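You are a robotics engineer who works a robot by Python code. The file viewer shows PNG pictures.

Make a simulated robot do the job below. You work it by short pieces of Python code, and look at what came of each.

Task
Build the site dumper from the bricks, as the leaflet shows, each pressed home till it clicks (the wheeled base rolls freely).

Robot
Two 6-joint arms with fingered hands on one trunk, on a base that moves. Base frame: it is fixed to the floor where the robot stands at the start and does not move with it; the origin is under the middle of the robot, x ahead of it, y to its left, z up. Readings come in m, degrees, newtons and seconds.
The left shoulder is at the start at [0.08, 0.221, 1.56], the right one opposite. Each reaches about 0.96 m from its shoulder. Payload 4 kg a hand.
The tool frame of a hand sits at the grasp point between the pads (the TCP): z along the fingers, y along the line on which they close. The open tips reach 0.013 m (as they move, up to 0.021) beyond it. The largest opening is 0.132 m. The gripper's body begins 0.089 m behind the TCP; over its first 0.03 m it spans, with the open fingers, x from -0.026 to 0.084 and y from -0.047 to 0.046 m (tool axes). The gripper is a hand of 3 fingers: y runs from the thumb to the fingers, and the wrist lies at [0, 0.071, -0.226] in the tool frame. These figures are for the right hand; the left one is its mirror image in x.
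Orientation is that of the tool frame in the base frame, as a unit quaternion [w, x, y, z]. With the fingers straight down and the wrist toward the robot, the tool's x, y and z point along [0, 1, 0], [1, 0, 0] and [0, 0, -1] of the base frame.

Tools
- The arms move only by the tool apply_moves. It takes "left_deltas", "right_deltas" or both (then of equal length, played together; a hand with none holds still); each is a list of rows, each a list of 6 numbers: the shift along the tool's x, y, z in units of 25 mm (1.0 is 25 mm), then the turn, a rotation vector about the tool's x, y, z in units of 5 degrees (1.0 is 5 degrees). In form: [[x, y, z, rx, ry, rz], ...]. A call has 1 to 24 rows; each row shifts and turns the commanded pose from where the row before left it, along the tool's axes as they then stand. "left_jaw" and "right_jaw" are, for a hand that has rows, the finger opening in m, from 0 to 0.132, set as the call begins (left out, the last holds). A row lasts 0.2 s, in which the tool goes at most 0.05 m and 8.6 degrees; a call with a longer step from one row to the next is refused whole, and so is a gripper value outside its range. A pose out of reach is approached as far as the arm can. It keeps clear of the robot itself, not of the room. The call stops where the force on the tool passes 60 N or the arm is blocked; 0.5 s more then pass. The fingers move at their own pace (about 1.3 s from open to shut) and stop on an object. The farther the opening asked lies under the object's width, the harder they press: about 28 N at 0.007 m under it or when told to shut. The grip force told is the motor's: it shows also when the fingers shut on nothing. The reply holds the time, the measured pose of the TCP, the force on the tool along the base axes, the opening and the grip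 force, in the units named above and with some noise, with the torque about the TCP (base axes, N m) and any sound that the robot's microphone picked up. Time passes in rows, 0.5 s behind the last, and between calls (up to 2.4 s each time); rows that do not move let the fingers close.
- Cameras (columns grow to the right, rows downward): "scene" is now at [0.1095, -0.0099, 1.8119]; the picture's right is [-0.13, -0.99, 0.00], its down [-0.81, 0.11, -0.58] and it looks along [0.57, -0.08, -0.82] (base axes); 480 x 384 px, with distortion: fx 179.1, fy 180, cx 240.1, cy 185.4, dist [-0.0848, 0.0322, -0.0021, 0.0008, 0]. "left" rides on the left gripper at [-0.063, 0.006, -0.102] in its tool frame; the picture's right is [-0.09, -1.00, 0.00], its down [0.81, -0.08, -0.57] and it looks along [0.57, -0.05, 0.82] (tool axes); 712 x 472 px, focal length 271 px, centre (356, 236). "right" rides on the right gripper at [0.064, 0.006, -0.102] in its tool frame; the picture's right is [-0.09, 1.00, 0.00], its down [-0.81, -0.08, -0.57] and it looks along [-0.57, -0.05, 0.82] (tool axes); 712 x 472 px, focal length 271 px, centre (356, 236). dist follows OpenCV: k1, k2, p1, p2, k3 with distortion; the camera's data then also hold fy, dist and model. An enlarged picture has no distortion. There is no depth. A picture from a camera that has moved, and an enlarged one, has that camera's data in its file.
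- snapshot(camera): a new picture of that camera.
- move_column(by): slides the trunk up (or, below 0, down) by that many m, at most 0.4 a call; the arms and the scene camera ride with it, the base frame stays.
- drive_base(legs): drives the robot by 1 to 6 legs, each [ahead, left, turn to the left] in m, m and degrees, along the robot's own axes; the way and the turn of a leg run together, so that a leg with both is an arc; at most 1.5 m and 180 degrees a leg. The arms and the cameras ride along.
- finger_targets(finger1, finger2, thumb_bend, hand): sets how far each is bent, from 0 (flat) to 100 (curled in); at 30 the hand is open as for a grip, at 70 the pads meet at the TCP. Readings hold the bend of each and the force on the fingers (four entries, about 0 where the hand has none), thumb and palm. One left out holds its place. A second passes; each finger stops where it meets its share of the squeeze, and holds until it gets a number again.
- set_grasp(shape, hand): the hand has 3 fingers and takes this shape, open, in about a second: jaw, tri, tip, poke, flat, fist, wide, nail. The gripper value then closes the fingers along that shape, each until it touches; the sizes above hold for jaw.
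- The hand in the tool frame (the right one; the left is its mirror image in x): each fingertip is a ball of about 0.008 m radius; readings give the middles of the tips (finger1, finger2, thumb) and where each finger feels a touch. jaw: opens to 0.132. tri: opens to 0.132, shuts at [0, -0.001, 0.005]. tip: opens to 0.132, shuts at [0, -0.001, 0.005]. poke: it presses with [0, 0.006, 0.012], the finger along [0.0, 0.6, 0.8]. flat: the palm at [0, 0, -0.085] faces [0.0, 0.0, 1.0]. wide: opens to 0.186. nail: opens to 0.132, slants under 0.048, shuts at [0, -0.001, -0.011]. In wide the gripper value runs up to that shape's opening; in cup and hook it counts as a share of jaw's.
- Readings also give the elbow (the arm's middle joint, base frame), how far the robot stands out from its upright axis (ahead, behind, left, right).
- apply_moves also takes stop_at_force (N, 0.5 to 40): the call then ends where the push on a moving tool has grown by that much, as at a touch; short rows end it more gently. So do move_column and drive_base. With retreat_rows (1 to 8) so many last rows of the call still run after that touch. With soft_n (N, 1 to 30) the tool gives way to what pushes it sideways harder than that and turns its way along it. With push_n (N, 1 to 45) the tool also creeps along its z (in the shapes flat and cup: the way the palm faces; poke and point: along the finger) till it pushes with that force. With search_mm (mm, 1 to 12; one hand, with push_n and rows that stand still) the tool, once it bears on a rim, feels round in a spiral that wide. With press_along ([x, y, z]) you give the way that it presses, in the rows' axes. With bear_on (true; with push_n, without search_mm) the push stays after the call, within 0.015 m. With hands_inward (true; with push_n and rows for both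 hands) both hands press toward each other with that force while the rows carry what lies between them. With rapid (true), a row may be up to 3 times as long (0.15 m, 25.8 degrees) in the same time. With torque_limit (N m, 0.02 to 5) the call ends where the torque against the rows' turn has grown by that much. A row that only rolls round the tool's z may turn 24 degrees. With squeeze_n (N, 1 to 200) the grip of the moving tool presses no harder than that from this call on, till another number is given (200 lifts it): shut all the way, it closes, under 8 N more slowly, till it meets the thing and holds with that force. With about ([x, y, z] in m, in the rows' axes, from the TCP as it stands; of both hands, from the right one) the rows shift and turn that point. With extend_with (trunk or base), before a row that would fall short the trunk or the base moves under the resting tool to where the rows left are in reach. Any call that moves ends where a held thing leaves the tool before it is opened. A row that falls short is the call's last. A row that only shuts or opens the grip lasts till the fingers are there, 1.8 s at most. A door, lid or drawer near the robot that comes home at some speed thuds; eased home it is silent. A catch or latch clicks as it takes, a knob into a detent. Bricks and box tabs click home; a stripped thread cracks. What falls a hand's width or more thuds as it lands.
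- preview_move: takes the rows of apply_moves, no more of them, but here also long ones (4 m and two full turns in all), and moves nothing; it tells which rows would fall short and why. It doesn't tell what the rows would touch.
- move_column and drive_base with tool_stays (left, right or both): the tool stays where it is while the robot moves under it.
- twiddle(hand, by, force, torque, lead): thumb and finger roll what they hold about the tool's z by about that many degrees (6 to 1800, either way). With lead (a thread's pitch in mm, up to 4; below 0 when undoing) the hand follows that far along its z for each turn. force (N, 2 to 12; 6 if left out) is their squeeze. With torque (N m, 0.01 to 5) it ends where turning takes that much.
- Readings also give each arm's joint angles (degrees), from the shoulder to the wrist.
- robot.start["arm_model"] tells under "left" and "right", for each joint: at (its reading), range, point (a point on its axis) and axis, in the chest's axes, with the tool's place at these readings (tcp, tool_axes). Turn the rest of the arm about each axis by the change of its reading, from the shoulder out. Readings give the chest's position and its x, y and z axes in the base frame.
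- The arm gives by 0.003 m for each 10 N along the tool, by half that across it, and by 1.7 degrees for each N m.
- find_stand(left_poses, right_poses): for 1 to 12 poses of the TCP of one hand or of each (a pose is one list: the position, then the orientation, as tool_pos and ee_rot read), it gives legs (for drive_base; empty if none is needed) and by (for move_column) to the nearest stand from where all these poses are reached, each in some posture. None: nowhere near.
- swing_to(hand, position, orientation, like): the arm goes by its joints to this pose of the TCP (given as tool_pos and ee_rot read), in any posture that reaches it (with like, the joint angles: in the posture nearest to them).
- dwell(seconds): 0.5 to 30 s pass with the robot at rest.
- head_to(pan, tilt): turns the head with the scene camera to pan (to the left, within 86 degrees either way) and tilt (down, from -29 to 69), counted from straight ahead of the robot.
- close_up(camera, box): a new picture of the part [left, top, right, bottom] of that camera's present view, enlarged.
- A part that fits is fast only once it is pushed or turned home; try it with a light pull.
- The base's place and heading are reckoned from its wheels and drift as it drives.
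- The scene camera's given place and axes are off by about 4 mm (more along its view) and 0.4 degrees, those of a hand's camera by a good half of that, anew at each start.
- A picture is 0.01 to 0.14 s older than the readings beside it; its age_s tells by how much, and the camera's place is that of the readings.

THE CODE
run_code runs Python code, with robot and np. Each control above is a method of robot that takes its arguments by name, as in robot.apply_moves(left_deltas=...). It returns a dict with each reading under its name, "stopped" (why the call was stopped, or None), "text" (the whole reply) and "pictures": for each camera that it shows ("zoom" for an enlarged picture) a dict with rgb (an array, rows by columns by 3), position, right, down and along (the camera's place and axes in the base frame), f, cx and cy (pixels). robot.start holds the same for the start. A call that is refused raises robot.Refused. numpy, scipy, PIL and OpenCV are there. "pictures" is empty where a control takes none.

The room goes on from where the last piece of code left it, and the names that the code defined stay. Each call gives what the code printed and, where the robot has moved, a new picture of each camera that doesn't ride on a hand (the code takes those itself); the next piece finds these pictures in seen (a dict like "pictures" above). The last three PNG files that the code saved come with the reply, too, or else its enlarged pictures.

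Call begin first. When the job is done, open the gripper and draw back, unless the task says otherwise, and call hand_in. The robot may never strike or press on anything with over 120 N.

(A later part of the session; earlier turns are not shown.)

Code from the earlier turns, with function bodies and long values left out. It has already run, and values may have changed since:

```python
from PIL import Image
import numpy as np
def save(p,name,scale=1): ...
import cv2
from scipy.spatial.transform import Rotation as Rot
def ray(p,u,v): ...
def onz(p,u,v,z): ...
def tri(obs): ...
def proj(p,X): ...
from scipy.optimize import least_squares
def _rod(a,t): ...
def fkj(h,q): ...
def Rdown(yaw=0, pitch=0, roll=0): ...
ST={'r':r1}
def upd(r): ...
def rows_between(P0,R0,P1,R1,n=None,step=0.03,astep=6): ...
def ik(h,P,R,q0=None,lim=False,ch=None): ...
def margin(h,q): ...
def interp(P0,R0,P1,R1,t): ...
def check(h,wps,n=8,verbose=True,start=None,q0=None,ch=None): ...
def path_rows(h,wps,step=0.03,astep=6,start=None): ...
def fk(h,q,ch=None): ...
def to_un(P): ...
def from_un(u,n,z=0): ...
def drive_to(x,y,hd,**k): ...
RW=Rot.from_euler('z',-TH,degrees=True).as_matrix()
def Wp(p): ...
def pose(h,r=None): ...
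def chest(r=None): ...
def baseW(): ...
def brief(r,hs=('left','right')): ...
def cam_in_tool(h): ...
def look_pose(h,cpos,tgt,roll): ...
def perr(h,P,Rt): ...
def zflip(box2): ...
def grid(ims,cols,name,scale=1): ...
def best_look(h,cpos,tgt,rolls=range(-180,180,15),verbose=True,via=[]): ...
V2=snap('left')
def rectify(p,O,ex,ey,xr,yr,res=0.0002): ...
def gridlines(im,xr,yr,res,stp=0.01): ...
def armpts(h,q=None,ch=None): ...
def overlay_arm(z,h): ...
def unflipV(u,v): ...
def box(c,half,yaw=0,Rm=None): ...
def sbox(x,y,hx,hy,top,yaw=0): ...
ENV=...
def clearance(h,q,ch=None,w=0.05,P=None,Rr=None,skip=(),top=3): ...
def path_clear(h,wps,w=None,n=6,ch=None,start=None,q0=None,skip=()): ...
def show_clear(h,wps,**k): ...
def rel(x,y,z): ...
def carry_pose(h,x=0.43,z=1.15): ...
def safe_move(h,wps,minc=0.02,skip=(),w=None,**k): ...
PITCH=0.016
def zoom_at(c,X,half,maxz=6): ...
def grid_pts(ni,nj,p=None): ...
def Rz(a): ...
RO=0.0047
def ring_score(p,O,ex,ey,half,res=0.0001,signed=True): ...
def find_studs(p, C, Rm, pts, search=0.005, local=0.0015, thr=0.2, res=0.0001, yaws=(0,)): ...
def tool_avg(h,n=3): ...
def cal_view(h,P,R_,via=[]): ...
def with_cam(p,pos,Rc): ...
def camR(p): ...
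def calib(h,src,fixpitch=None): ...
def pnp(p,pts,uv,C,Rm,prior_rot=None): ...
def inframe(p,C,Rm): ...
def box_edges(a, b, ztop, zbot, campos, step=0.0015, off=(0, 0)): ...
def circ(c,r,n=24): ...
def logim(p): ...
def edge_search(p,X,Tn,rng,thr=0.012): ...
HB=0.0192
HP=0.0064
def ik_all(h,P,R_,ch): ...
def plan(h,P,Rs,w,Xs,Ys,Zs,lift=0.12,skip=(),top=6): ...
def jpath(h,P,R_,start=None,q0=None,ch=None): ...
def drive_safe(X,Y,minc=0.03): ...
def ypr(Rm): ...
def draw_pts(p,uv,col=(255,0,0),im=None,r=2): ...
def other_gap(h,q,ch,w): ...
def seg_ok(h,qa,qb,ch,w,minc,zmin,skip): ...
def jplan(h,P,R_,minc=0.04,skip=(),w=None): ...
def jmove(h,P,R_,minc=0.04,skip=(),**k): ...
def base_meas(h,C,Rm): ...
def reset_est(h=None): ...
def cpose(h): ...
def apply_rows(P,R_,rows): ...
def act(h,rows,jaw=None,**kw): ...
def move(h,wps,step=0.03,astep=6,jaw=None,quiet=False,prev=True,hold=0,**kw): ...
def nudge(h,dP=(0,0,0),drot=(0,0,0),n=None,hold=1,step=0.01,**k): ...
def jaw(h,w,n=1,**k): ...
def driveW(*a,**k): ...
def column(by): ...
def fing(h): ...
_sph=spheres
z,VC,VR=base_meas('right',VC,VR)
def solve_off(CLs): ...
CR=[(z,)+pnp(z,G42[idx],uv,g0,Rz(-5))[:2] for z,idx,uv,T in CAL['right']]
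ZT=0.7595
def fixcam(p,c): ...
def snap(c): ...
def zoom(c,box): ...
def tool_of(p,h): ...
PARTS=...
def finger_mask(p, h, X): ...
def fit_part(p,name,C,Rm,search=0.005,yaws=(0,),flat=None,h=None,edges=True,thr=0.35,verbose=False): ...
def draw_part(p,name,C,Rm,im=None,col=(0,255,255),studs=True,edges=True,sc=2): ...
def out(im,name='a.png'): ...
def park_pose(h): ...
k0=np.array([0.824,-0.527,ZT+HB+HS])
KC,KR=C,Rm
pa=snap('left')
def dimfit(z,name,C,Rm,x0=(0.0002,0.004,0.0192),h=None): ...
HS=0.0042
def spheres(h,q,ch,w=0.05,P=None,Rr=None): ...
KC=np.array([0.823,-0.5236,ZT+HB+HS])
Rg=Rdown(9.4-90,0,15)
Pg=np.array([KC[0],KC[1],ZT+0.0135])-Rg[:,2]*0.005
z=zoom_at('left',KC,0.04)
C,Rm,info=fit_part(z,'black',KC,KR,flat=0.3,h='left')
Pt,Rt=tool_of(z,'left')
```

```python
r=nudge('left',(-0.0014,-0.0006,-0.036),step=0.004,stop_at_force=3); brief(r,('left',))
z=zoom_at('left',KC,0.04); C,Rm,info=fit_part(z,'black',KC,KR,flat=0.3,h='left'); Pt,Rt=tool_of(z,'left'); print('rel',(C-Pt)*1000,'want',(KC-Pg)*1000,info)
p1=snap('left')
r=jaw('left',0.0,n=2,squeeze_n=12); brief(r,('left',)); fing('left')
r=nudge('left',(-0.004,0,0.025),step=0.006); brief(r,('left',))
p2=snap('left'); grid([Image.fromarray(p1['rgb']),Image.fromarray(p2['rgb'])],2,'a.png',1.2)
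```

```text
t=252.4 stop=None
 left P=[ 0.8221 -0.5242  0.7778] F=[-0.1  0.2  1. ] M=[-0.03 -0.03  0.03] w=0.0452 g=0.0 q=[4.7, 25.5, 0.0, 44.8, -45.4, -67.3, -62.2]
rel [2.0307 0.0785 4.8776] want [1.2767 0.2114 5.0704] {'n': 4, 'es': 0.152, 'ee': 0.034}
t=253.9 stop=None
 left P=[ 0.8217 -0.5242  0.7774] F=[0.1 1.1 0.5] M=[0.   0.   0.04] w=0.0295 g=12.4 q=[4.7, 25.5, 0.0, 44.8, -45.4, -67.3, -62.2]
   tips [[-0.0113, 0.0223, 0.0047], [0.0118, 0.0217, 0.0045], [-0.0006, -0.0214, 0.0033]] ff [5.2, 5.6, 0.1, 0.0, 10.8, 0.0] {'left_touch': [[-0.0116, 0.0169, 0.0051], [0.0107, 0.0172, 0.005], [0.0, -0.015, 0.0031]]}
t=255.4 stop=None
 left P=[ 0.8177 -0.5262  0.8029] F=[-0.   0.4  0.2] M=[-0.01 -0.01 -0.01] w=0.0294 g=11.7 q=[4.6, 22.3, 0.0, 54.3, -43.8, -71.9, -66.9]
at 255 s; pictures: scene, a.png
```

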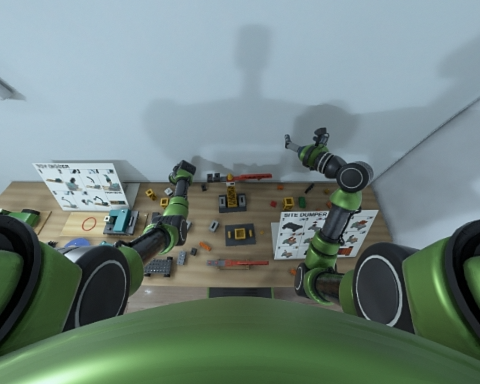

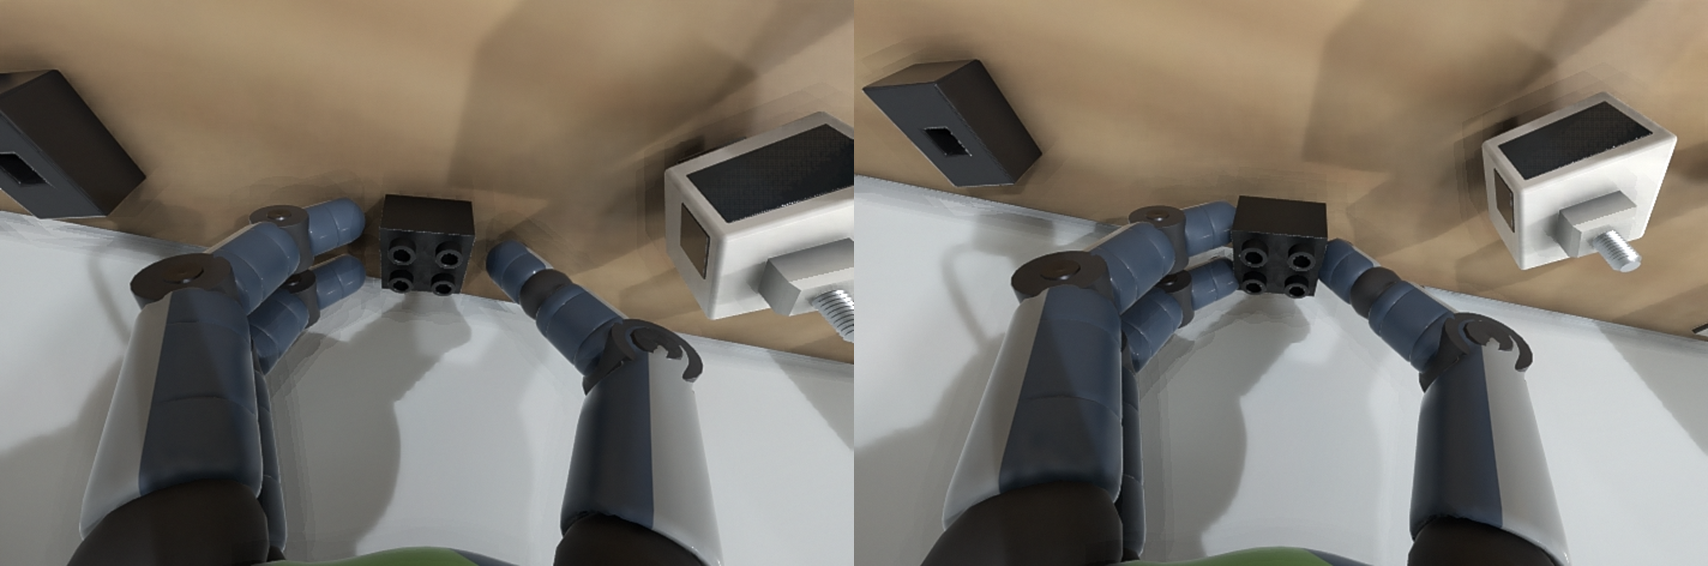

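```python
def held_pose(h,name,guess,half=0.035,search=0.004,yaws=(0,),flat=None,**k):
    # guess: (position, rotation) of the part in the tool frame
    P,R_=pose(h); z=zoom_at(h,P+R_@guess[0],half); Pt,Rt=tool_of(z,h)
    C,Rm,info=fit_part(z,name,Pt+Rt@guess[0],Rt@guess[1],search=search,yaws=yaws,h=h,flat=flat,**k)
    return (Rt.T@(C-Pt),Rt.T@Rm),z,C,Rm,info
g=(Rg.T@(KC-Pg),Rg.T@KR)
g,z,C,Rm,info=held_pose('left','black',g); print(g[0]*1000,ypr(Rm),info)
def tool_for(g,C,Rm):
    Rt=Rm@g[1].T; return np.array(C)-Rt@g[0],Rt
Pd,Rd=tool_for(g,[0.69,-0.56,ZT+HB+HS],Rz(0))
safe_move('left',[(cpose('left')[0]+[-0.01,0,0.04],Rg),(Pd+[0,0,0.05],Rd),(Pd+[0,0,0.008],Rd)],step=0.02,minc=0.008)
r=nudge('left',(0,0,-0.012),step=0.0015,stop_at_force=2.5); brief(r,('left',)); print(Pd)
jaw('left',0.05,n=2); nudge('left',(0,0,0.04),step=0.01)
safe_move('left',[([0.69,-0.56,0.83],Rdown(-90))],hold=3)
z=zoom_at('left',np.array([0.69,-0.56,0.783]),0.035); KC,KR,info=fit_part(z,'black',[0.69,-0.56,0.783],Rz(0),flat=0.3,h='left'); print(KC,ypr(KR),info); out(draw_part(z,'black',KC,KR))
```

```text
[ 3.1858  0.6836 -6.0034] [ 1.21 -0.39 10.07] {'n': 4, 'es': 0.044, 'ee': 0.067}
t=258.4 stop=None
 left P=[ 0.6873 -0.5585  0.7841] F=[ 0.5 -0.5  0.1] M=[ 0.01 -0.02  0.01] w=0.0289 g=12.2 q=[2.9, -1.8, 0.0, 83.0, -40.9, -69.8, -77.1]
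t=260.6 stop=stopped in row 9 (left hand): the force on the tool changed by as much as was asked; the commanded pose now lies on the row's line, as far along as the tool got
 left P=[ 0.6872 -0.5591  0.7782] F=[-0.1 -0.8 -0.5] M=[-0.   -0.03  0.05] w=0.0289 g=11.9 q=[3.1, -1.3, 0.0, 81.3, -41.2, -68.8, -76.4]
  >> stopped in row 9 (left hand): the force on the tool changed by as much as was asked; the commanded pose now lies on the row's line, as far along as the tool got
[ 0.6885 -0.5594  0.7763]
t=265.0 stop=None
 left P=[ 0.6904 -0.5611  0.83  ] F=[ 0.8  1.4 -0.4] M=[-0.02 -0.01 -0.04] w=0.0504 g=0.1 q=[1.7, 6.3, 0.0, 82.4, -40.0, -88.0, -90.2]
[ 0.6884 -0.5592  0.7827] [0.22 0.25 0.07] {'n': 4, 'es': 0.159, 'ee': 0.035}
at 265 s; pictures: scene, a.png
```

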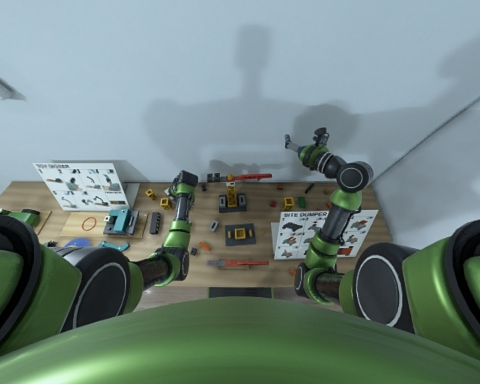

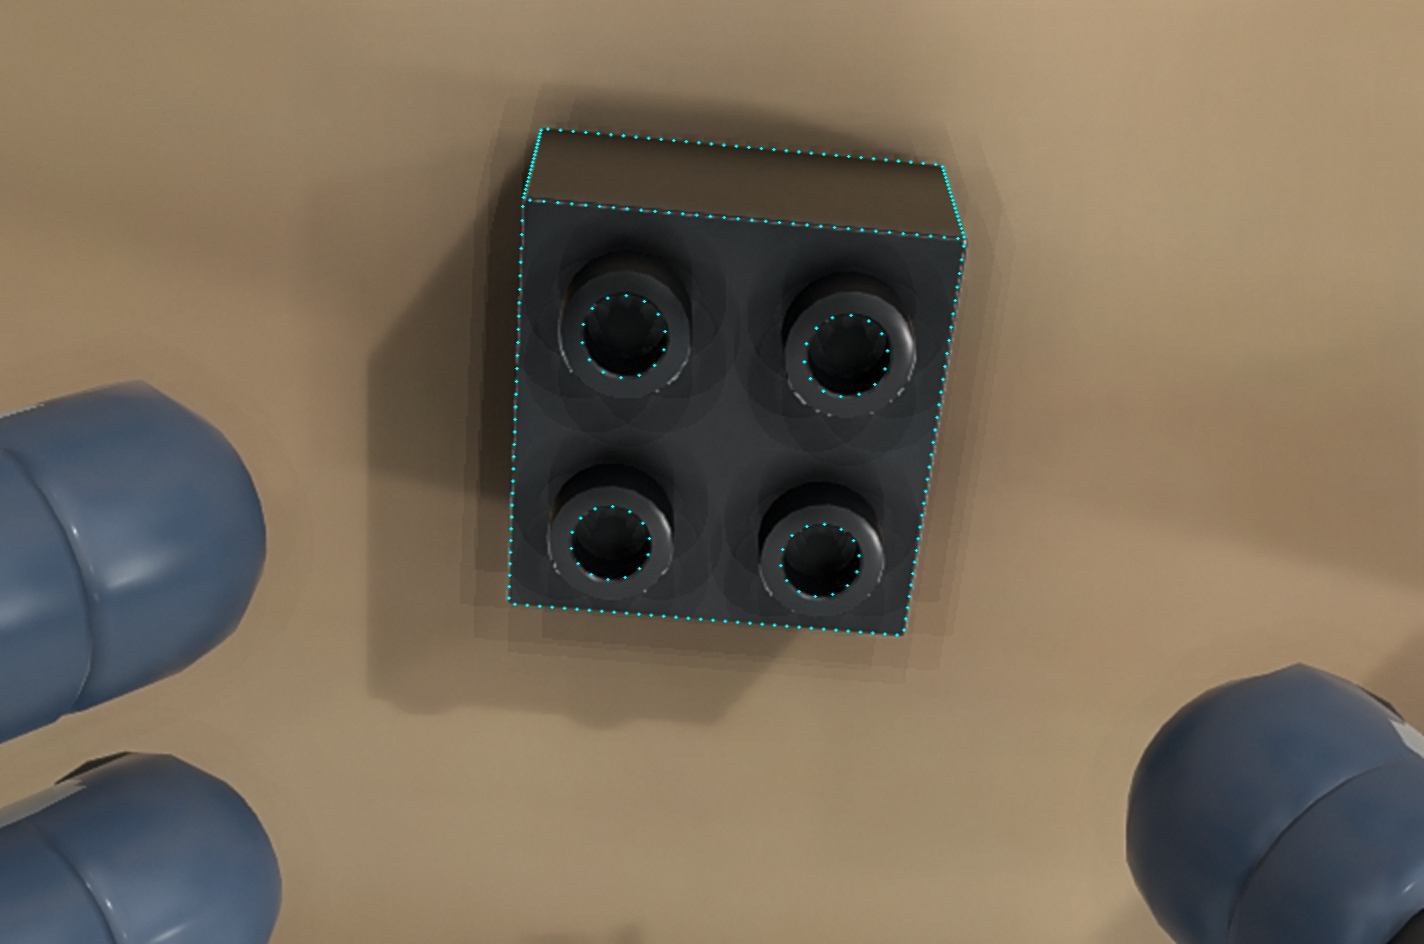

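```python
def logim(p):
    if 'lin' not in p: p['lin']=cv2.GaussianBlur(p['rgb'].astype(np.float32),(0,0),0.8)/100
    return p['lin']
def fit_part(p,name,C,Rm,search=0.005,yaws=(0,),flat=None,h=None,edges=True,thr=0.35,fixz=None,occ=None):
    ni,nj,H=PARTS[name]; pts=grid_pts(ni,nj); C=np.array(C,float); idx=np.zeros(0,int);uv=np.zeros((0,2)); gap=[0.0]
    def solve(C,Rm,idx,uv,E):
        k=((C-p['position'])@p['along'])/p['f']*1000
        def res(x):
            Rn=Rot.from_rotvec(x[3:6]).as_matrix()@Rm; Cn=C+x[:3]; r=[x[:3]*1000*0.003,np.degrees(x[3:6])*0.003,[x[6]*1000*(0.3 if len(idx)>1 else 5)]]
            if len(idx): r.append(((proj(p,pts[idx]@Rn.T+Cn)-uv)*k).ravel()*4)
            if E is not None:
                X=E[0]-x[6]*E[3]; e=np.sum((proj(p,X@Rn.T+Cn)-E[1])*E[2],1)*k
                r.append(0.5*np.sign(e)*0.1*np.sqrt(np.log1p((e/0.1)**2)))
            if flat: r.append(np.degrees(Rn[:2,2])*flat)
            if fixz is not None: r.append([(Cn[2]-fixz)*1000*0.5])
            return np.concatenate(r)
        s_=least_squares(res,np.zeros(7),x_scale=[1e-3]*3+[1e-2]*3+[1e-3],loss='soft_l1',f_scale=0.4); gap[0]=s_.x[6]
        return C+s_.x[:3],Rot.from_rotvec(s_.x[3:6]).as_matrix()@Rm
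    if name!='tile':
        for k,(se,ya) in enumerate(((search,yaws),(0.0015,(0,)))):
            idx,uv,ss=find_studs(p,C,Rm,pts,search=se,yaws=ya,thr=thr,local=0.002 if k==0 else 0.001)
            if len(idx)==0: break
            if k==0 or min(ni,nj)==1:
                Q=[]
                for u,v in uv:
                    o,d=ray(p,u,v); Q.append(Rm.T@(o+d*((C-o)@Rm[:,2])/(d@Rm[:,2])-C))
                Q=np.array(Q)[:,:2];M=pts[idx][:,:2]; a=0
                if len(idx)>1:
                    A=(M-M.mean(0));B=(Q-Q.mean(0)); a=np.degrees(np.arctan2((A[:,0]*B[:,1]-A[:,1]*B[:,0]).sum(),(A*B).sum()))
                t=Q.mean(0)-(Rz(a)[:2,:2]@M.mean(0)); C=C+Rm@np.r_[t,0]; Rm=Rm@Rz(a)
            if len(idx)>=3 and min(ni,nj)>1: C,Rm=solve(C,Rm,idx,uv,None)
    E=None
    if edges:
        kk=p['f']/((C-p['position'])@p['along'])/1000; hx,hy=ni*0.008-0.0002,nj*0.008-0.0002
        for rg in ((3,2,1.2,0.6,0.35) if name=='tile' else (1.0,0.6,0.35)):
            X,Tn,tag=box_edges(hx,hy,-HS,-HS-H,Rm.T@(p['position']-C),step=0.001)
            Xw=X@Rm.T+C; q,n,ok=edge_search(p,Xw,Tn@Rm.T,max(2,rg*kk))
            if h: ok&=~finger_mask(p,h,Xw)
            if occ is not None: ok&=~occ(Xw)
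            if name!='tile':
                cp=Rm.T@(p['position']-C)
                for zz in (0,-HS/2):
                    Y=X+(cp-X)*((zz-X[:,2])/(cp[2]-X[:,2]))[:,None]
                    ok&=np.linalg.norm(Y[:,None,:2]-pts[None,:,:2],axis=2).min(1)>RO+0.0004
            G=np.c_[X[:,0]/hx,X[:,1]/hy,0*X[:,0]]
            E=(X[ok],q[ok],n[ok],G[ok]); C,Rm=solve(C,Rm,idx,uv,E)
    k=((C-p['position'])@p['along'])/p['f']*1000
    es=float(np.abs(proj(p,pts[idx]@Rm.T+C)-uv).mean()*k) if len(idx) else -1
    ee=float(np.median(np.abs(np.sum((proj(p,(E[0]-gap[0]*E[3])@Rm.T+C)-E[1])*E[2],1)))*k) if E is not None and len(E[0]) else -1
    return C,Rm,dict(n=len(idx),es=round(es,3),ee=round(ee,3),gap=round(float(gap[0]*1000),2))
for fl in (0.3,None):
  for ed in (True,False):
    C,Rm,info=fit_part(z,'black',KC,KR,flat=fl,h='left',edges=ed); print(fl,ed,C,ypr(Rm),info)
def pick(h,name,C,Rm,g,wopen,squeeze=20,lift=0.03,zstop=3,fitkw={}):
    """g=(part origin in tool frame, part rotation in tool frame); hand hovers above."""
    Pg,Rg=tool_for(g,C,Rm)
    move(h,[(Pg+[0,0,0.028],Rg)],step=0.012,hold=3,jaw=wopen,quiet=True,stop_at_force=4)
    z=zoom_at(h,C,max(PARTS[name][:2])*0.008+0.018); C2,R2,info=fit_part(z,name,C,Rm,flat=0.3,h=h,search=0.004,**fitkw); Pt,Rt=tool_of(z,h)
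    R2=Rz(ypr(R2)[2]); C2[2]=np.clip(C2[2],C[2]-0.002,C[2]+0.002); Pg,Rg=tool_for(g,C2,R2); d=Pg-Pt; dr=np.degrees(Rot.from_matrix(Rg@Rt.T).as_rotvec())
    print('pick corr',d*1000,dr,info)
    if np.linalg.norm(d[:2])>0.006 or abs(dr[2])>6: out(draw_part(z,name,C2,R2)); raise RuntimeError('odd correction')
    nudge(h,(d[0],d[1],-0.008),dr,step=0.004,hold=0,stop_at_force=zstop)
    r=nudge(h,(0,0,d[2]+0.008),step=0.003,stop_at_force=zstop); brief(r,(h,))
    r=jaw(h,0.0,n=2,squeeze_n=squeeze); brief(r,(h,)); fing(h)
    r=nudge(h,(0,0,lift),step=0.006,hold=2)
    g2,z,C3,R3,info=held_pose(h,name,g,half=max(PARTS[name][:2])*0.008+0.018); print('in hand',g2[0]*1000,'rot dev',np.degrees(Rot.from_matrix(g2[1]@g[1].T).as_rotvec()),info,'w',r[h+'_grip_width'],r[h+'_grasp_force'])
    out(draw_part(z,name,C3,R3)); return g2
g=(np.array([0,0,-0.0035]),Rdown(-90).T@Rz(0))
gk=pick('left','black',KC,Rz(ypr(KR)[2]),g,0.048,squeeze=25)
```

```text
0.3 True [ 0.6879 -0.5591  0.7838] [-0.39 -0.42 -0.25] {'n': 4, 'es': 0.013, 'ee': 0.034, 'gap': 0.07}
0.3 False [ 0.6879 -0.5591  0.7838] [-0.07 -0.33 -0.2 ] {'n': 4, 'es': 0.012, 'ee': -1, 'gap': 0.0}
None True [ 0.6879 -0.5591  0.7838] [-0.54 -0.46 -0.27] {'n': 4, 'es': 0.014, 'ee': 0.036, 'gap': 0.06}
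None False [ 0.6879 -0.5591  0.7836] [-0.12 -0.65 -0.21] {'n': 4, 'es': 0.011, 'ee': -1, 'gap': 0.0}
pick corr [ -0.1226   0.0446 -26.0466] [-0.152  -0.0738  0.0015] {'n': 4, 'es': 0.016, 'ee': 0.045, 'gap': 0.11}
t=269.6 stop=None
 left P=[ 0.6894 -0.5594  0.7805] F=[-0.3 -0.1 -0.3] M=[-0.01 -0.01 -0.02] w=0.0485 g=0.1 q=[2.0, 7.7, 0.0, 72.1, -40.6, -81.1, -84.7]
t=271.4 stop=None
 left P=[ 0.6883 -0.559   0.7792] F=[-0.   0.4  0.2] M=[0. 0. 0.] w=0.0292 g=24.8 q=[2.0, 7.7, 0.0, 72.0, -40.6, -81.0, -84.6]
   tips [[-0.0126, 0.0207, 0.0056], [0.0122, 0.0212, 0.0051], [0.0, -0.0218, 0.0027]] ff [11.5, 11.4, 0.1, 0.1, 22.9, 0.0] {'left_touch': [[-0.0109, 0.0148, 0.0049], [0.0122, 0.0155, 0.0049], [0.0, -0.0162, 0.0031]]}
in hand [ 0.34   -1.9012 -6.1911] rot dev [3.0048 1.1987 1.15  ] {'n': 4, 'es': 0.016, 'ee': 0.027, 'gap': 0.13} w 0.0282 25.1
at 273 s; pictures: scene, a.png
```

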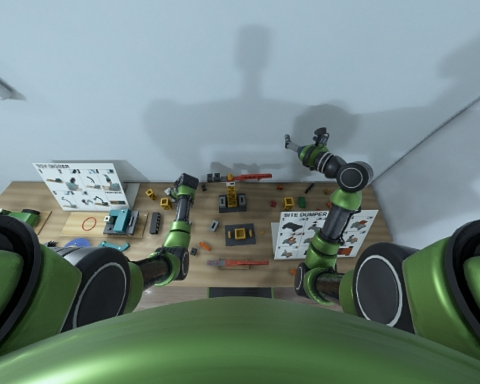

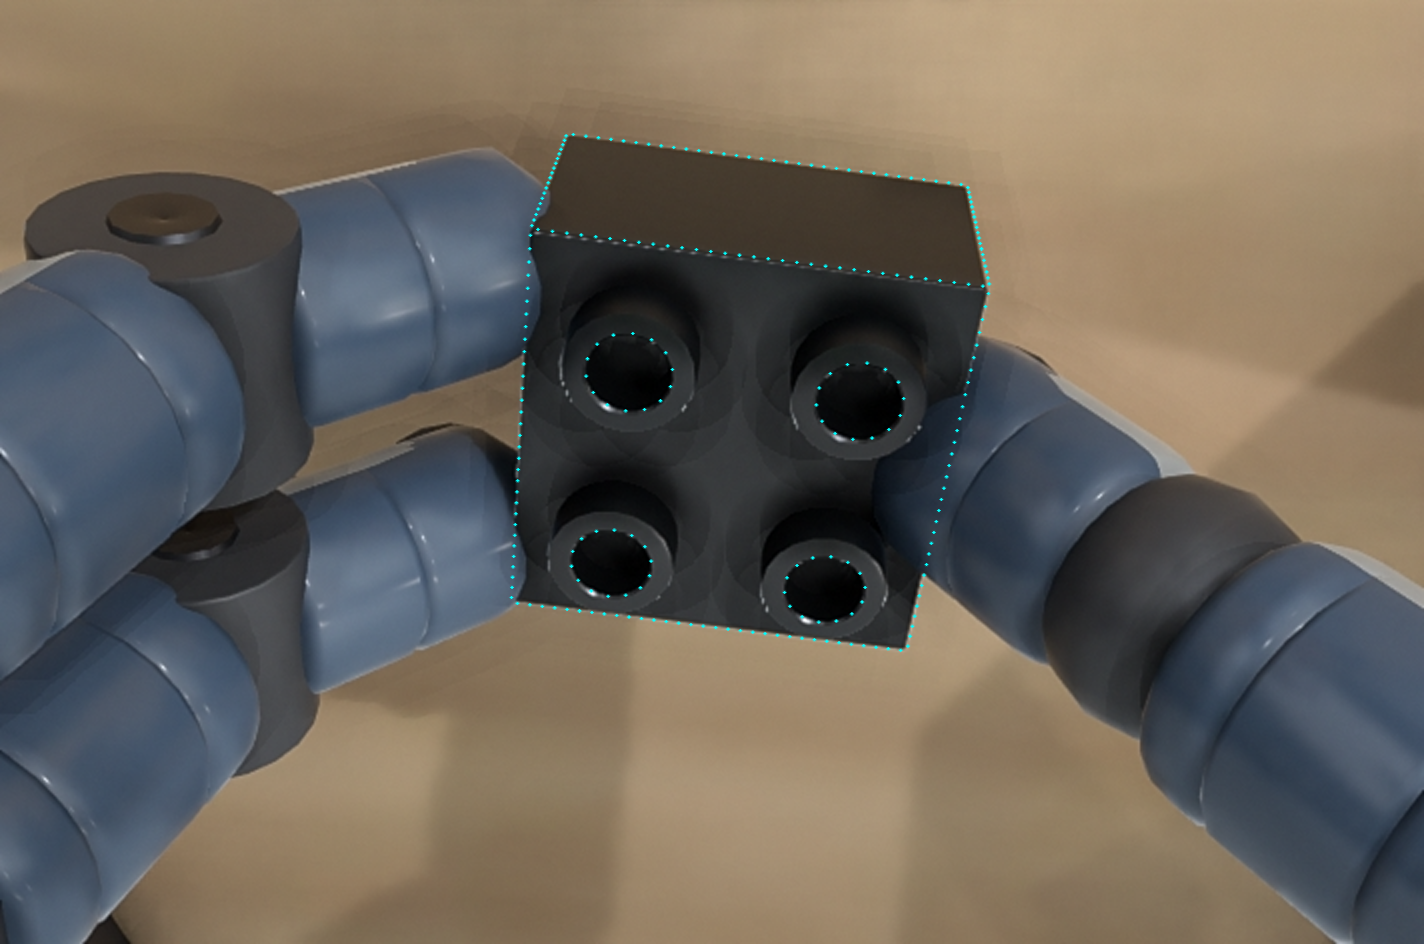

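```python
# place of each part: (i,j of its middle, height of its stud tops over the base's stud tops)
PLACE=dict(base=(3.5,1.5,0),black=(2.5,1.5,HB),red=(2.5,1.5,HB+HP),green=(0.5,1.5,HB),grey=(5.5,1.5,HB),plate=(5.5,1.5,HB+HP),o14=(4,1.5,2*HB+HP),o12=(7,1.5,2*HB+HP),o13a=(6,0,2*HB+HP),o13b=(6,3,2*HB+HP),tile=(0,1.5,HB+HP),win=(1,1.5,3*HB),round=(1,1,4*HB))
def ploc(n): i,j,zz=PLACE[n]; return np.array([(i-3.5)*PITCH,(j-1.5)*PITCH,zz])
BUILT=['base']
def hits_box(o,X,C,Rm,lo,hi):
    o_=Rm.T@(o-C); d=(X-C)@Rm-o_; d=np.where(np.abs(d)<1e-9,1e-9,d)
    t1=(lo-o_)/d;t2=(hi-o_)/d; tn=np.minimum(t1,t2).max(1);tf=np.maximum(t1,t2).min(1)
    return (tn<tf)&(tn<0.999)&(tf>0)
def part_box(n,m=0.0):
    ni,nj,H=PARTS[n]; return np.array([-ni*.008-m,-nj*.008-m,-HS-H]),np.array([ni*.008+m,nj*.008+m,-HS if n=='tile' else -0.001])
def veh_fit(p,C,Rm,h=None,held=None,search=0.004,use=None,flat=0.05):
    C=np.array(C,float)
    for it,se in enumerate((search,0.0012)):
        P3=[];UV=[]
        for n in (use or BUILT):
            if n=='tile': continue
            pts=grid_pts(*PARTS[n][:2]); L0=ploc(n); X=(pts+L0)@Rm.T+C; vis=np.ones(len(pts),bool)
            for off in ([0,0,0],[.0032,0,0],[-.0032,0,0],[0,.0032,0],[0,-.0032,0]):
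                Xo=X+Rm@np.array(off)
                for m in BUILT:
                    if m!=n: vis&=~hits_box(p['position'],Xo,C+Rm@ploc(m),Rm,*part_box(m))
                if held: vis&=~hits_box(p['position'],Xo,held[1],held[2],*part_box(held[0],0.0005))
                if h: vis&=~finger_mask(p,h,Xo)
                uv=proj(p,Xo); vis&=(uv[:,0]>1)&(uv[:,0]<p['rgb'].shape[1]-2)&(uv[:,1]>1)&(uv[:,1]<p['rgb'].shape[0]-2)
            if not vis.any(): continue
            idx,uv,ss=find_studs(p,C+Rm@L0,Rm,pts[vis],search=se,thr=0.45,local=0.002 if it==0 else 0.001)
            if len(idx): P3.append(pts[vis][idx]+L0);UV.append(uv)
        if not P3: return C,Rm,dict(n=0,e=-1),np.zeros((0,2))
        P3=np.vstack(P3);UV=np.vstack(UV)
        for rep in range(2):
            C,Rm,e=pnp(p,P3,UV,C,Rm,prior_rot=flat); k=((C-p['position'])@p['along'])/p['f']*1000
            er=np.linalg.norm(proj(p,P3@Rm.T+C)-UV,axis=1)*k; keep=er<max(0.15,3*np.median(er))
            P3,UV,er=P3[keep],UV[keep],er[keep]
    return C,Rm,dict(n=len(P3),e=round(float(er.mean()),3)),UV
def level(Rm): return Rz(ypr(Rm)[2])
def veh_meas(h,held=None,search=0.004,centre=None,half=0.07,**k):
    global VC,VR
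    z=zoom_at(h,VC if centre is None else centre,half); hd=None
    if held: Pt,Rt=tool_of(z,h); hd=(held[0],Pt+Rt@held[1][0],Rt@held[1][1])
    C,Rm,info,UV=veh_fit(z,VC,VR,h,hd,search,**k)
    if info['n']>=4 and info['e']<0.15: VC,VR=C,Rm
    else: print('POOR vehicle fit',info)
    return z,info,UV
safe_move('left',[([0.64,-0.56,0.88],Rdown(-90))])
drive_safe(-0.08,-0.52); column(0.04)
Pd,Rd=tool_for(gk,VC+VR@ploc('black'),level(VR)@Rz(90))
print(Pd,Rd); safe_move('left',[(Pd+[0,0,0.06],Rd)],hold=3)
z,info,UV=veh_meas('left',('black',gk),search=0.0075); print(VC,ypr(VR),info)
out(draw_part(z,'base',VC,VR))
```

```text
t=274.3 stop=None
 left P=[ 0.6401 -0.5603  0.881 ] F=[-0.2 -0.8  0.6] M=[-0.05  0.01  0.01] w=0.0280 g=25.1 q=[1.8, -1.9, 0.0, 100.2, -40.2, -95.5, -96.0]
UNSAFE drive left 0.5454545454545454 (0.026, 'digger', 'finger')
Traceback (most recent call last):
  File "code58", line 46, in <module>
    drive_safe(-0.08,-0.52); column(0.04)
    ~~~~~~~~~~^^^^^^^^^^^^^
  File "code37", line 8, in drive_safe
    if cl[0]<minc: print('UNSAFE drive',h,t,cl); raise RuntimeError('unsafe')
                                                 ^^^^^^^^^^^^^^^^^^^^^^^^^^^^
RuntimeError: unsafe
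at 274 s; pictures: scene
```

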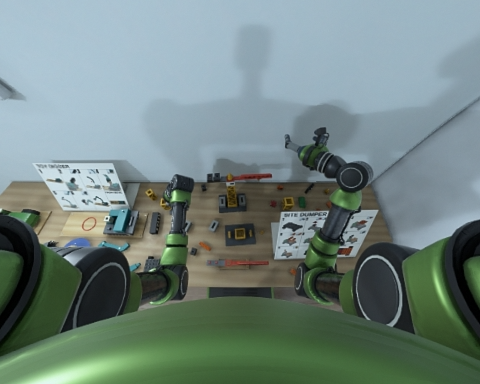

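```python
column(0.04); drive_safe(-0.08,-0.68)
Pd,Rd=tool_for(gk,VC+VR@ploc('black'),level(VR))
print(Pd,Rd); print(gk[1])
Pd,Rd=tool_for(gk,VC+VR@ploc('black'),level(VR)@Rz(90))
print(Pd,Rd); safe_move('left',[(Pd+[0,0,0.06],Rd)],hold=3)
z,info,UV=veh_meas('left',('black',gk),search=0.0075); print(VC,ypr(VR),info)
out(draw_part(z,'base',VC,VR))
```

```text
chest [ 0.1893 -0.8605  1.5107] None
base [0.4605, -0.506, 48.8] un [ 0.6783 -0.0867] None
baseW [-0.0869 -0.6786 -0.8   ]
[ 0.3637 -0.4401  0.8059] [[ 0.0179 -0.9985 -0.0526]
 [-0.9996 -0.019   0.0205]
 [-0.0214  0.0522 -0.9984]]
[[ 0.9996  0.0195 -0.0214]
 [ 0.0206 -0.9984  0.0522]
 [-0.0204 -0.0526 -0.9984]]
[ 0.3655 -0.4428  0.8059] [[ 0.9996  0.019  -0.0205]
 [ 0.0179 -0.9985 -0.0526]
 [-0.0214  0.0522 -0.9984]]
t=279.7 stop=None
 left P=[ 0.3655 -0.4432  0.8651] F=[-0.3  0.2 -0.5] M=[ 0.03  0.01 -0.03] w=0.0285 g=24.7 q=[-5.9, -0.5, 0.0, 90.2, -36.7, -95.3, -84.4]
[ 0.3677 -0.4549  0.796 ] [ -0.01  -0.24 -90.17] {'n': 18, 'e': 0.019}
at 280 s; pictures: scene, a.png
```

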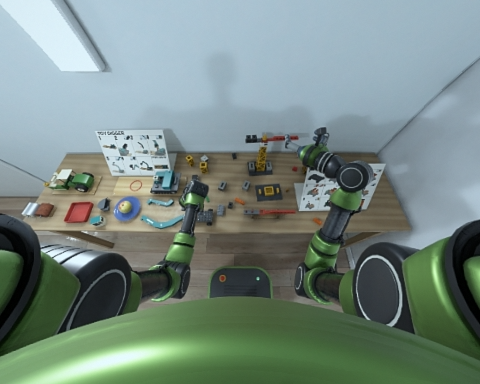

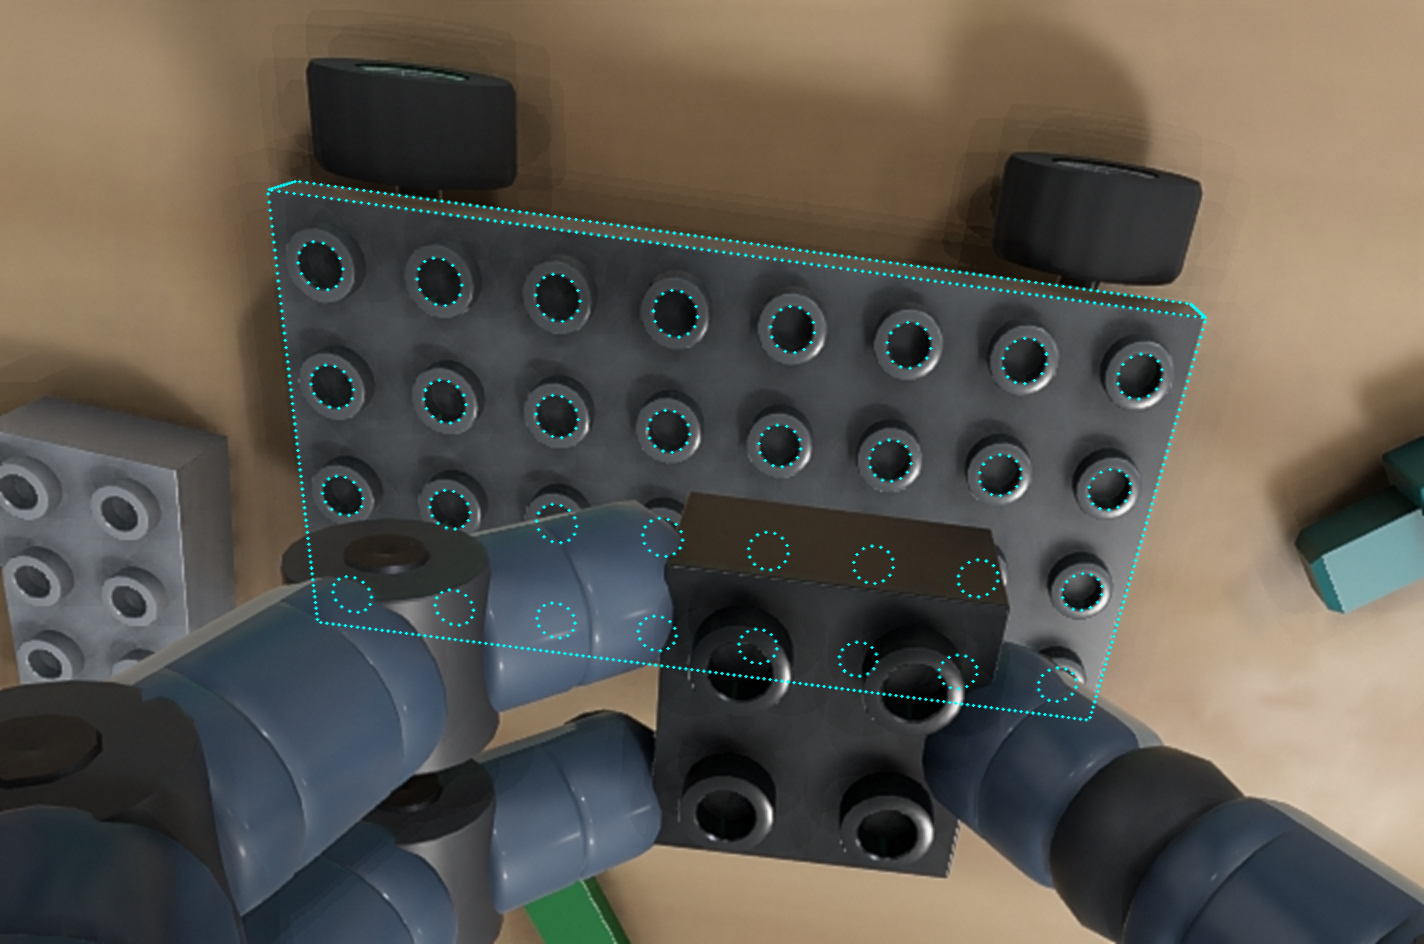

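```python
GR={'left':None,'right':None}   # (name, grasp)
def rel_err(h,name,turn=0,show=True,half=0.065,hkw={},**k):
    g=GR[h][1]; ni,nj,H=PARTS[name]
    g,zh,C,Rm,ih=held_pose(h,name,g,half=max(ni,nj)*0.008+0.012,search=0.003,**hkw); GR[h]=(name,g)
    zv,iv,UV=veh_meas(h,(name,g),half=half,**k); Pt,Rt=tool_of(zv,h); C=Pt+Rt@g[0];Rm=Rt@g[1]
    bot=C+Rm@np.array([0,0,-HS-H]); tgt=VC+VR@(ploc(name)+[0,0,-HS-H]); Rtg=VR@Rz(turn)
    e=VR.T@(bot-tgt); er=np.degrees(Rot.from_matrix(VR.T@Rm@Rtg.T@VR).as_rotvec())
    print('err i,j,gap',(e*1000).round(2),'rot',er.round(2),'held',ih,'veh',iv)
    if show:
        im=draw_part(zv,name,C,Rm); im=draw_pts(zv,(UV+0.5)*2-0.5,(255,0,0),im,3); out(im)
    return e,er,bot,Pt
def servo(h,name,gap,turn=0,gain=1.0,rot=True,m=None,**k):
    e,er,bot,Pt=m or rel_err(h,name,turn,show=False,**k)
    d=-(e-np.array([0,0,gap])); d[:2]*=gain; d=VR@d; dr=-VR@er if rot else np.zeros(3)
    d=d+(Rot.from_rotvec(np.radians(dr)).as_matrix()-np.eye(3))@(Pt-bot)
    r=nudge(h,d,dr,step=0.005,hold=4,stop_at_force=4)
    if r['stopped']: brief(r,(h,))
    return r
GR['left']=('black',gk)
for gp in (0.025,0.012,0.008,0.0065): servo('left','black',gp,turn=90)
m=rel_err('left','black',90)
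```

```text
err i,j,gap [-0.57 -2.28 55.09] rot [-0.21 -0.31  0.47] held {'n': 4, 'es': 0.016, 'ee': 0.061, 'gap': 0.11} veh {'n': 18, 'e': 0.021}
err i,j,gap [ 0.85  0.44 24.97] rot [-0.29 -1.16 -0.  ] held {'n': 4, 'es': 0.014, 'ee': 0.053, 'gap': 0.14} veh {'n': 13, 'e': 0.048}
err i,j,gap [ 1.43 -1.32 13.79] rot [-0.05 -0.24  0.07] held {'n': 4, 'es': 0.012, 'ee': 0.051, 'gap': 0.13} veh {'n': 12, 'e': 0.069}
err i,j,gap [-0.51  0.92  8.65] rot [ 0.01 -0.42 -0.  ] held {'n': 4, 'es': 0.013, 'ee': 0.038, 'gap': 0.12} veh {'n': 11, 'e': 0.066}
err i,j,gap [ 0.67 -0.73  6.21] rot [-0.09  0.29  0.09] held {'n': 4, 'es': 0.011, 'ee': 0.041, 'gap': 0.12} veh {'n': 10, 'e': 0.071}
at 286 s; pictures: scene, a.png
```

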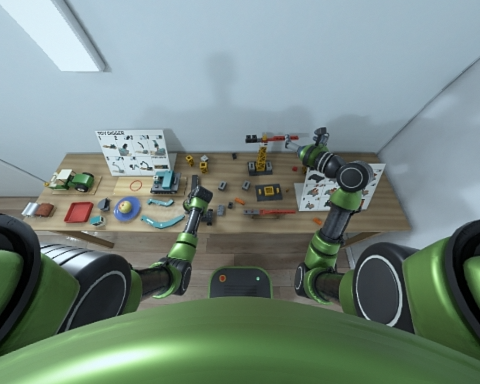

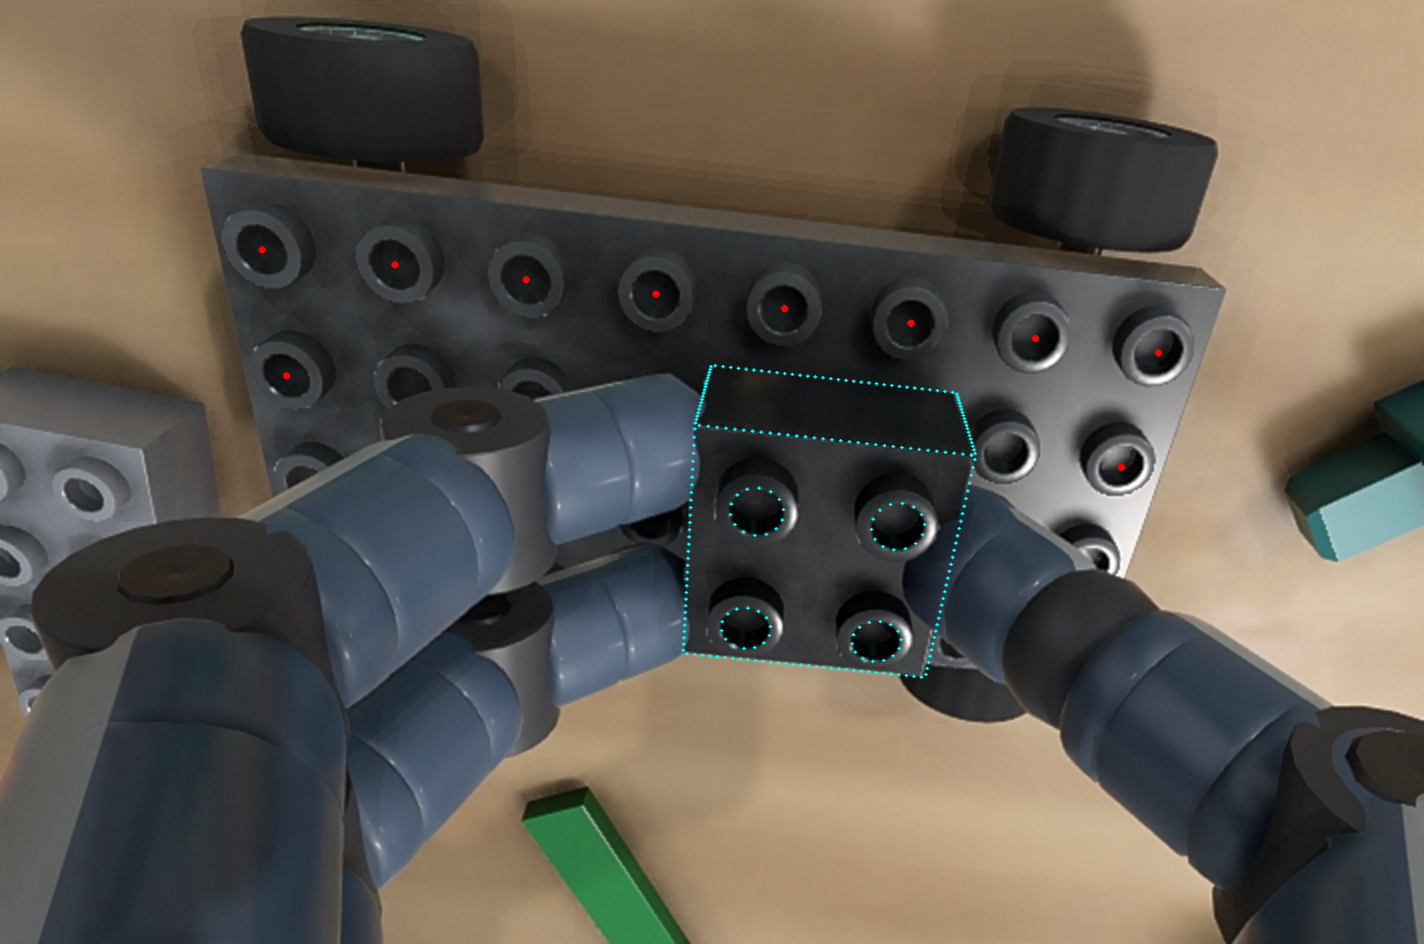

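```python
for k in range(4):
    if np.linalg.norm(m[0][:2])<0.0003: break
    servo('left','black',0.0055,turn=90,gain=0.5,rot=False,m=m); m=rel_err('left','black',90)
brief(ST['r'],('left',))
```

```text
err i,j,gap [0.24 0.63 4.37] rot [-0.08  0.17  0.03] held {'n': 4, 'es': 0.012, 'ee': 0.035, 'gap': 0.11} veh {'n': 11, 'e': 0.069}
err i,j,gap [0.42 0.17 5.85] rot [-0.77  0.15 -0.07] held {'n': 4, 'es': 0.012, 'ee': 0.037, 'gap': 0.13} veh {'n': 11, 'e': 0.062}
err i,j,gap [0.45 0.04 5.15] rot [-0.8   0.3  -0.02] held {'n': 4, 'es': 0.01, 'ee': 0.034, 'gap': 0.14} veh {'n': 11, 'e': 0.081}
err i,j,gap [-0.37 -0.07  4.38] rot [-0.76  0.13 -0.14] held {'n': 4, 'es': 0.01, 'ee': 0.032, 'gap': 0.11} veh {'n': 10, 'e': 0.08}
t=291.0 stop=None
 left P=[ 0.3662 -0.443   0.8152] F=[0.9 0.4 0.2] M=[-0.03  0.02 -0.02] w=0.0277 g=25.3 q=[-7.2, 1.1, 0.0, 79.4, -38.3, -88.3, -77.8]
at 291 s; pictures: scene, a.png
```

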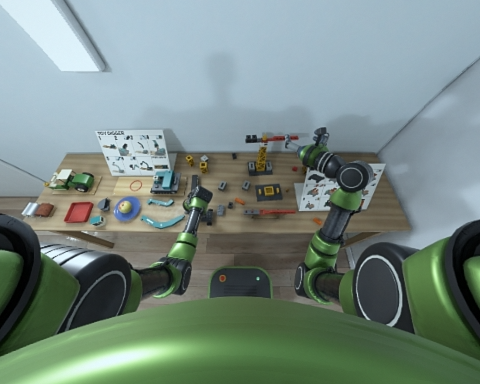

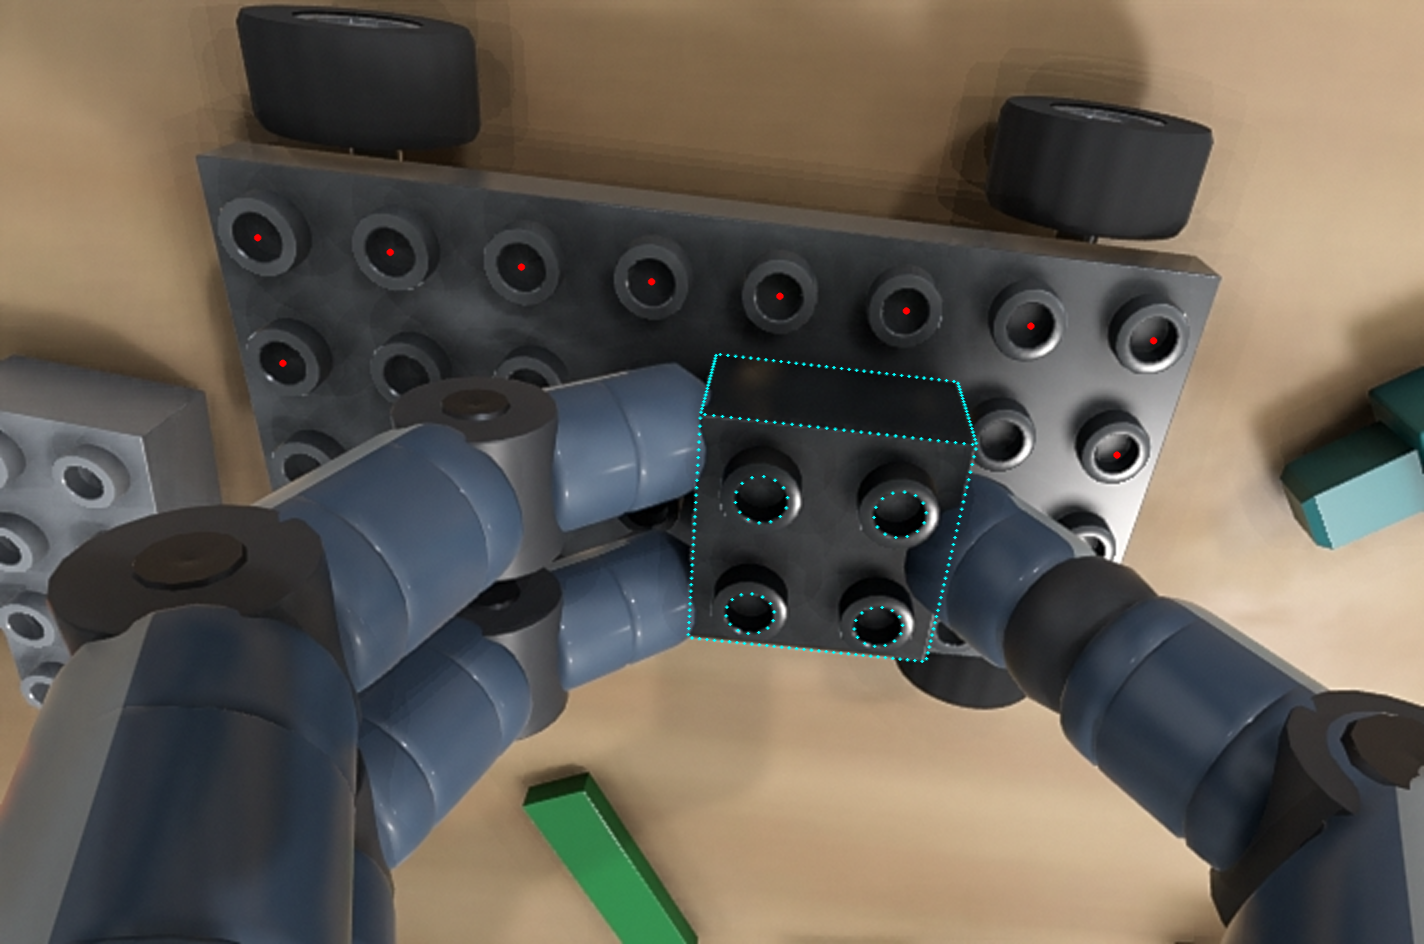

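```python
def extra(r):
    known=('clock','left_','right_','trunk travel','robot x','stands out','chest ','head pan','left joints allow','right joints allow')
    return ' | '.join(l for l in r['text'].split('\n') if not l.startswith(known))
def force(h,r=None): return RW@np.array((r or ST['r'])[h+'_contact_force'])
for k in range(8):
    r=nudge('left',(0,0,-0.001),hold=2); F=force('left'); print(k,pose('left')[0],F.round(1),extra(r))
    m=rel_err('left','black',90)
    if F[2]>14 or 'click' in r['text']: break
```

```text
0 [ 0.3661 -0.4432  0.8147] [0.5 0.3 0.3] 
err i,j,gap [-0.25 -0.2   3.87] rot [-0.68  0.25 -0.01] held {'n': 4, 'es': 0.013, 'ee': 0.037, 'gap': 0.11} veh {'n': 10, 'e': 0.074}
1 [ 0.3658 -0.4429  0.8113] [ 2.1 -0.3  2.1] 
err i,j,gap [-0.23  0.21  3.14] rot [0.32 0.33 0.17] held {'n': 4, 'es': 0.01, 'ee': 0.039, 'gap': 0.11} veh {'n': 10, 'e': 0.066}
2 [ 0.3657 -0.4431  0.811 ] [ 0.2 -0.9  2.8] 
err i,j,gap [-0.22  0.2   3.02] rot [0.16 0.29 0.17] held {'n': 4, 'es': 0.011, 'ee': 0.033, 'gap': 0.12} veh {'n': 10, 'e': 0.069}
3 [ 0.3657 -0.4431  0.811 ] [1.6 0.3 3.7] 
err i,j,gap [-0.31  0.12  3.08] rot [0.14 0.54 0.28] held {'n': 4, 'es': 0.017, 'ee': 0.04, 'gap': 0.13} veh {'n': 10, 'e': 0.072}
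4 [ 0.3668 -0.4424  0.8118] [0.7 1.1 6.4] 
err i,j,gap [-0.19  0.16  2.91] rot [-0.13  0.24  0.06] held {'n': 4, 'es': 0.013, 'ee': 0.037, 'gap': 0.11} veh {'n': 10, 'e': 0.063}
5 [ 0.3669 -0.4425  0.8117] [ 0.5 -0.3  6.7] 
err i,j,gap [-0.22  0.13  2.88] rot [-0.34  0.29  0.13] held {'n': 4, 'es': 0.018, 'ee': 0.031, 'gap': 0.13} veh {'n': 10, 'e': 0.071}
6 [ 0.3669 -0.442   0.8114] [0.2 0.1 8.9] 
err i,j,gap [-0.17  0.16  2.68] rot [-0.63  0.18  0.16] held {'n': 4, 'es': 0.012, 'ee': 0.041, 'gap': 0.12} veh {'n': 10, 'e': 0.069}
7 [ 0.3676 -0.4429  0.8117] [-0.3 -0.5  8.5] 
err i,j,gap [-0.17  0.14  1.66] rot [-1.19  0.13  0.09] held {'n': 4, 'es': 0.009, 'ee': 0.036, 'gap': 0.12} veh {'n': 10, 'e': 0.072}
at 297 s; pictures: scene, a.png
```

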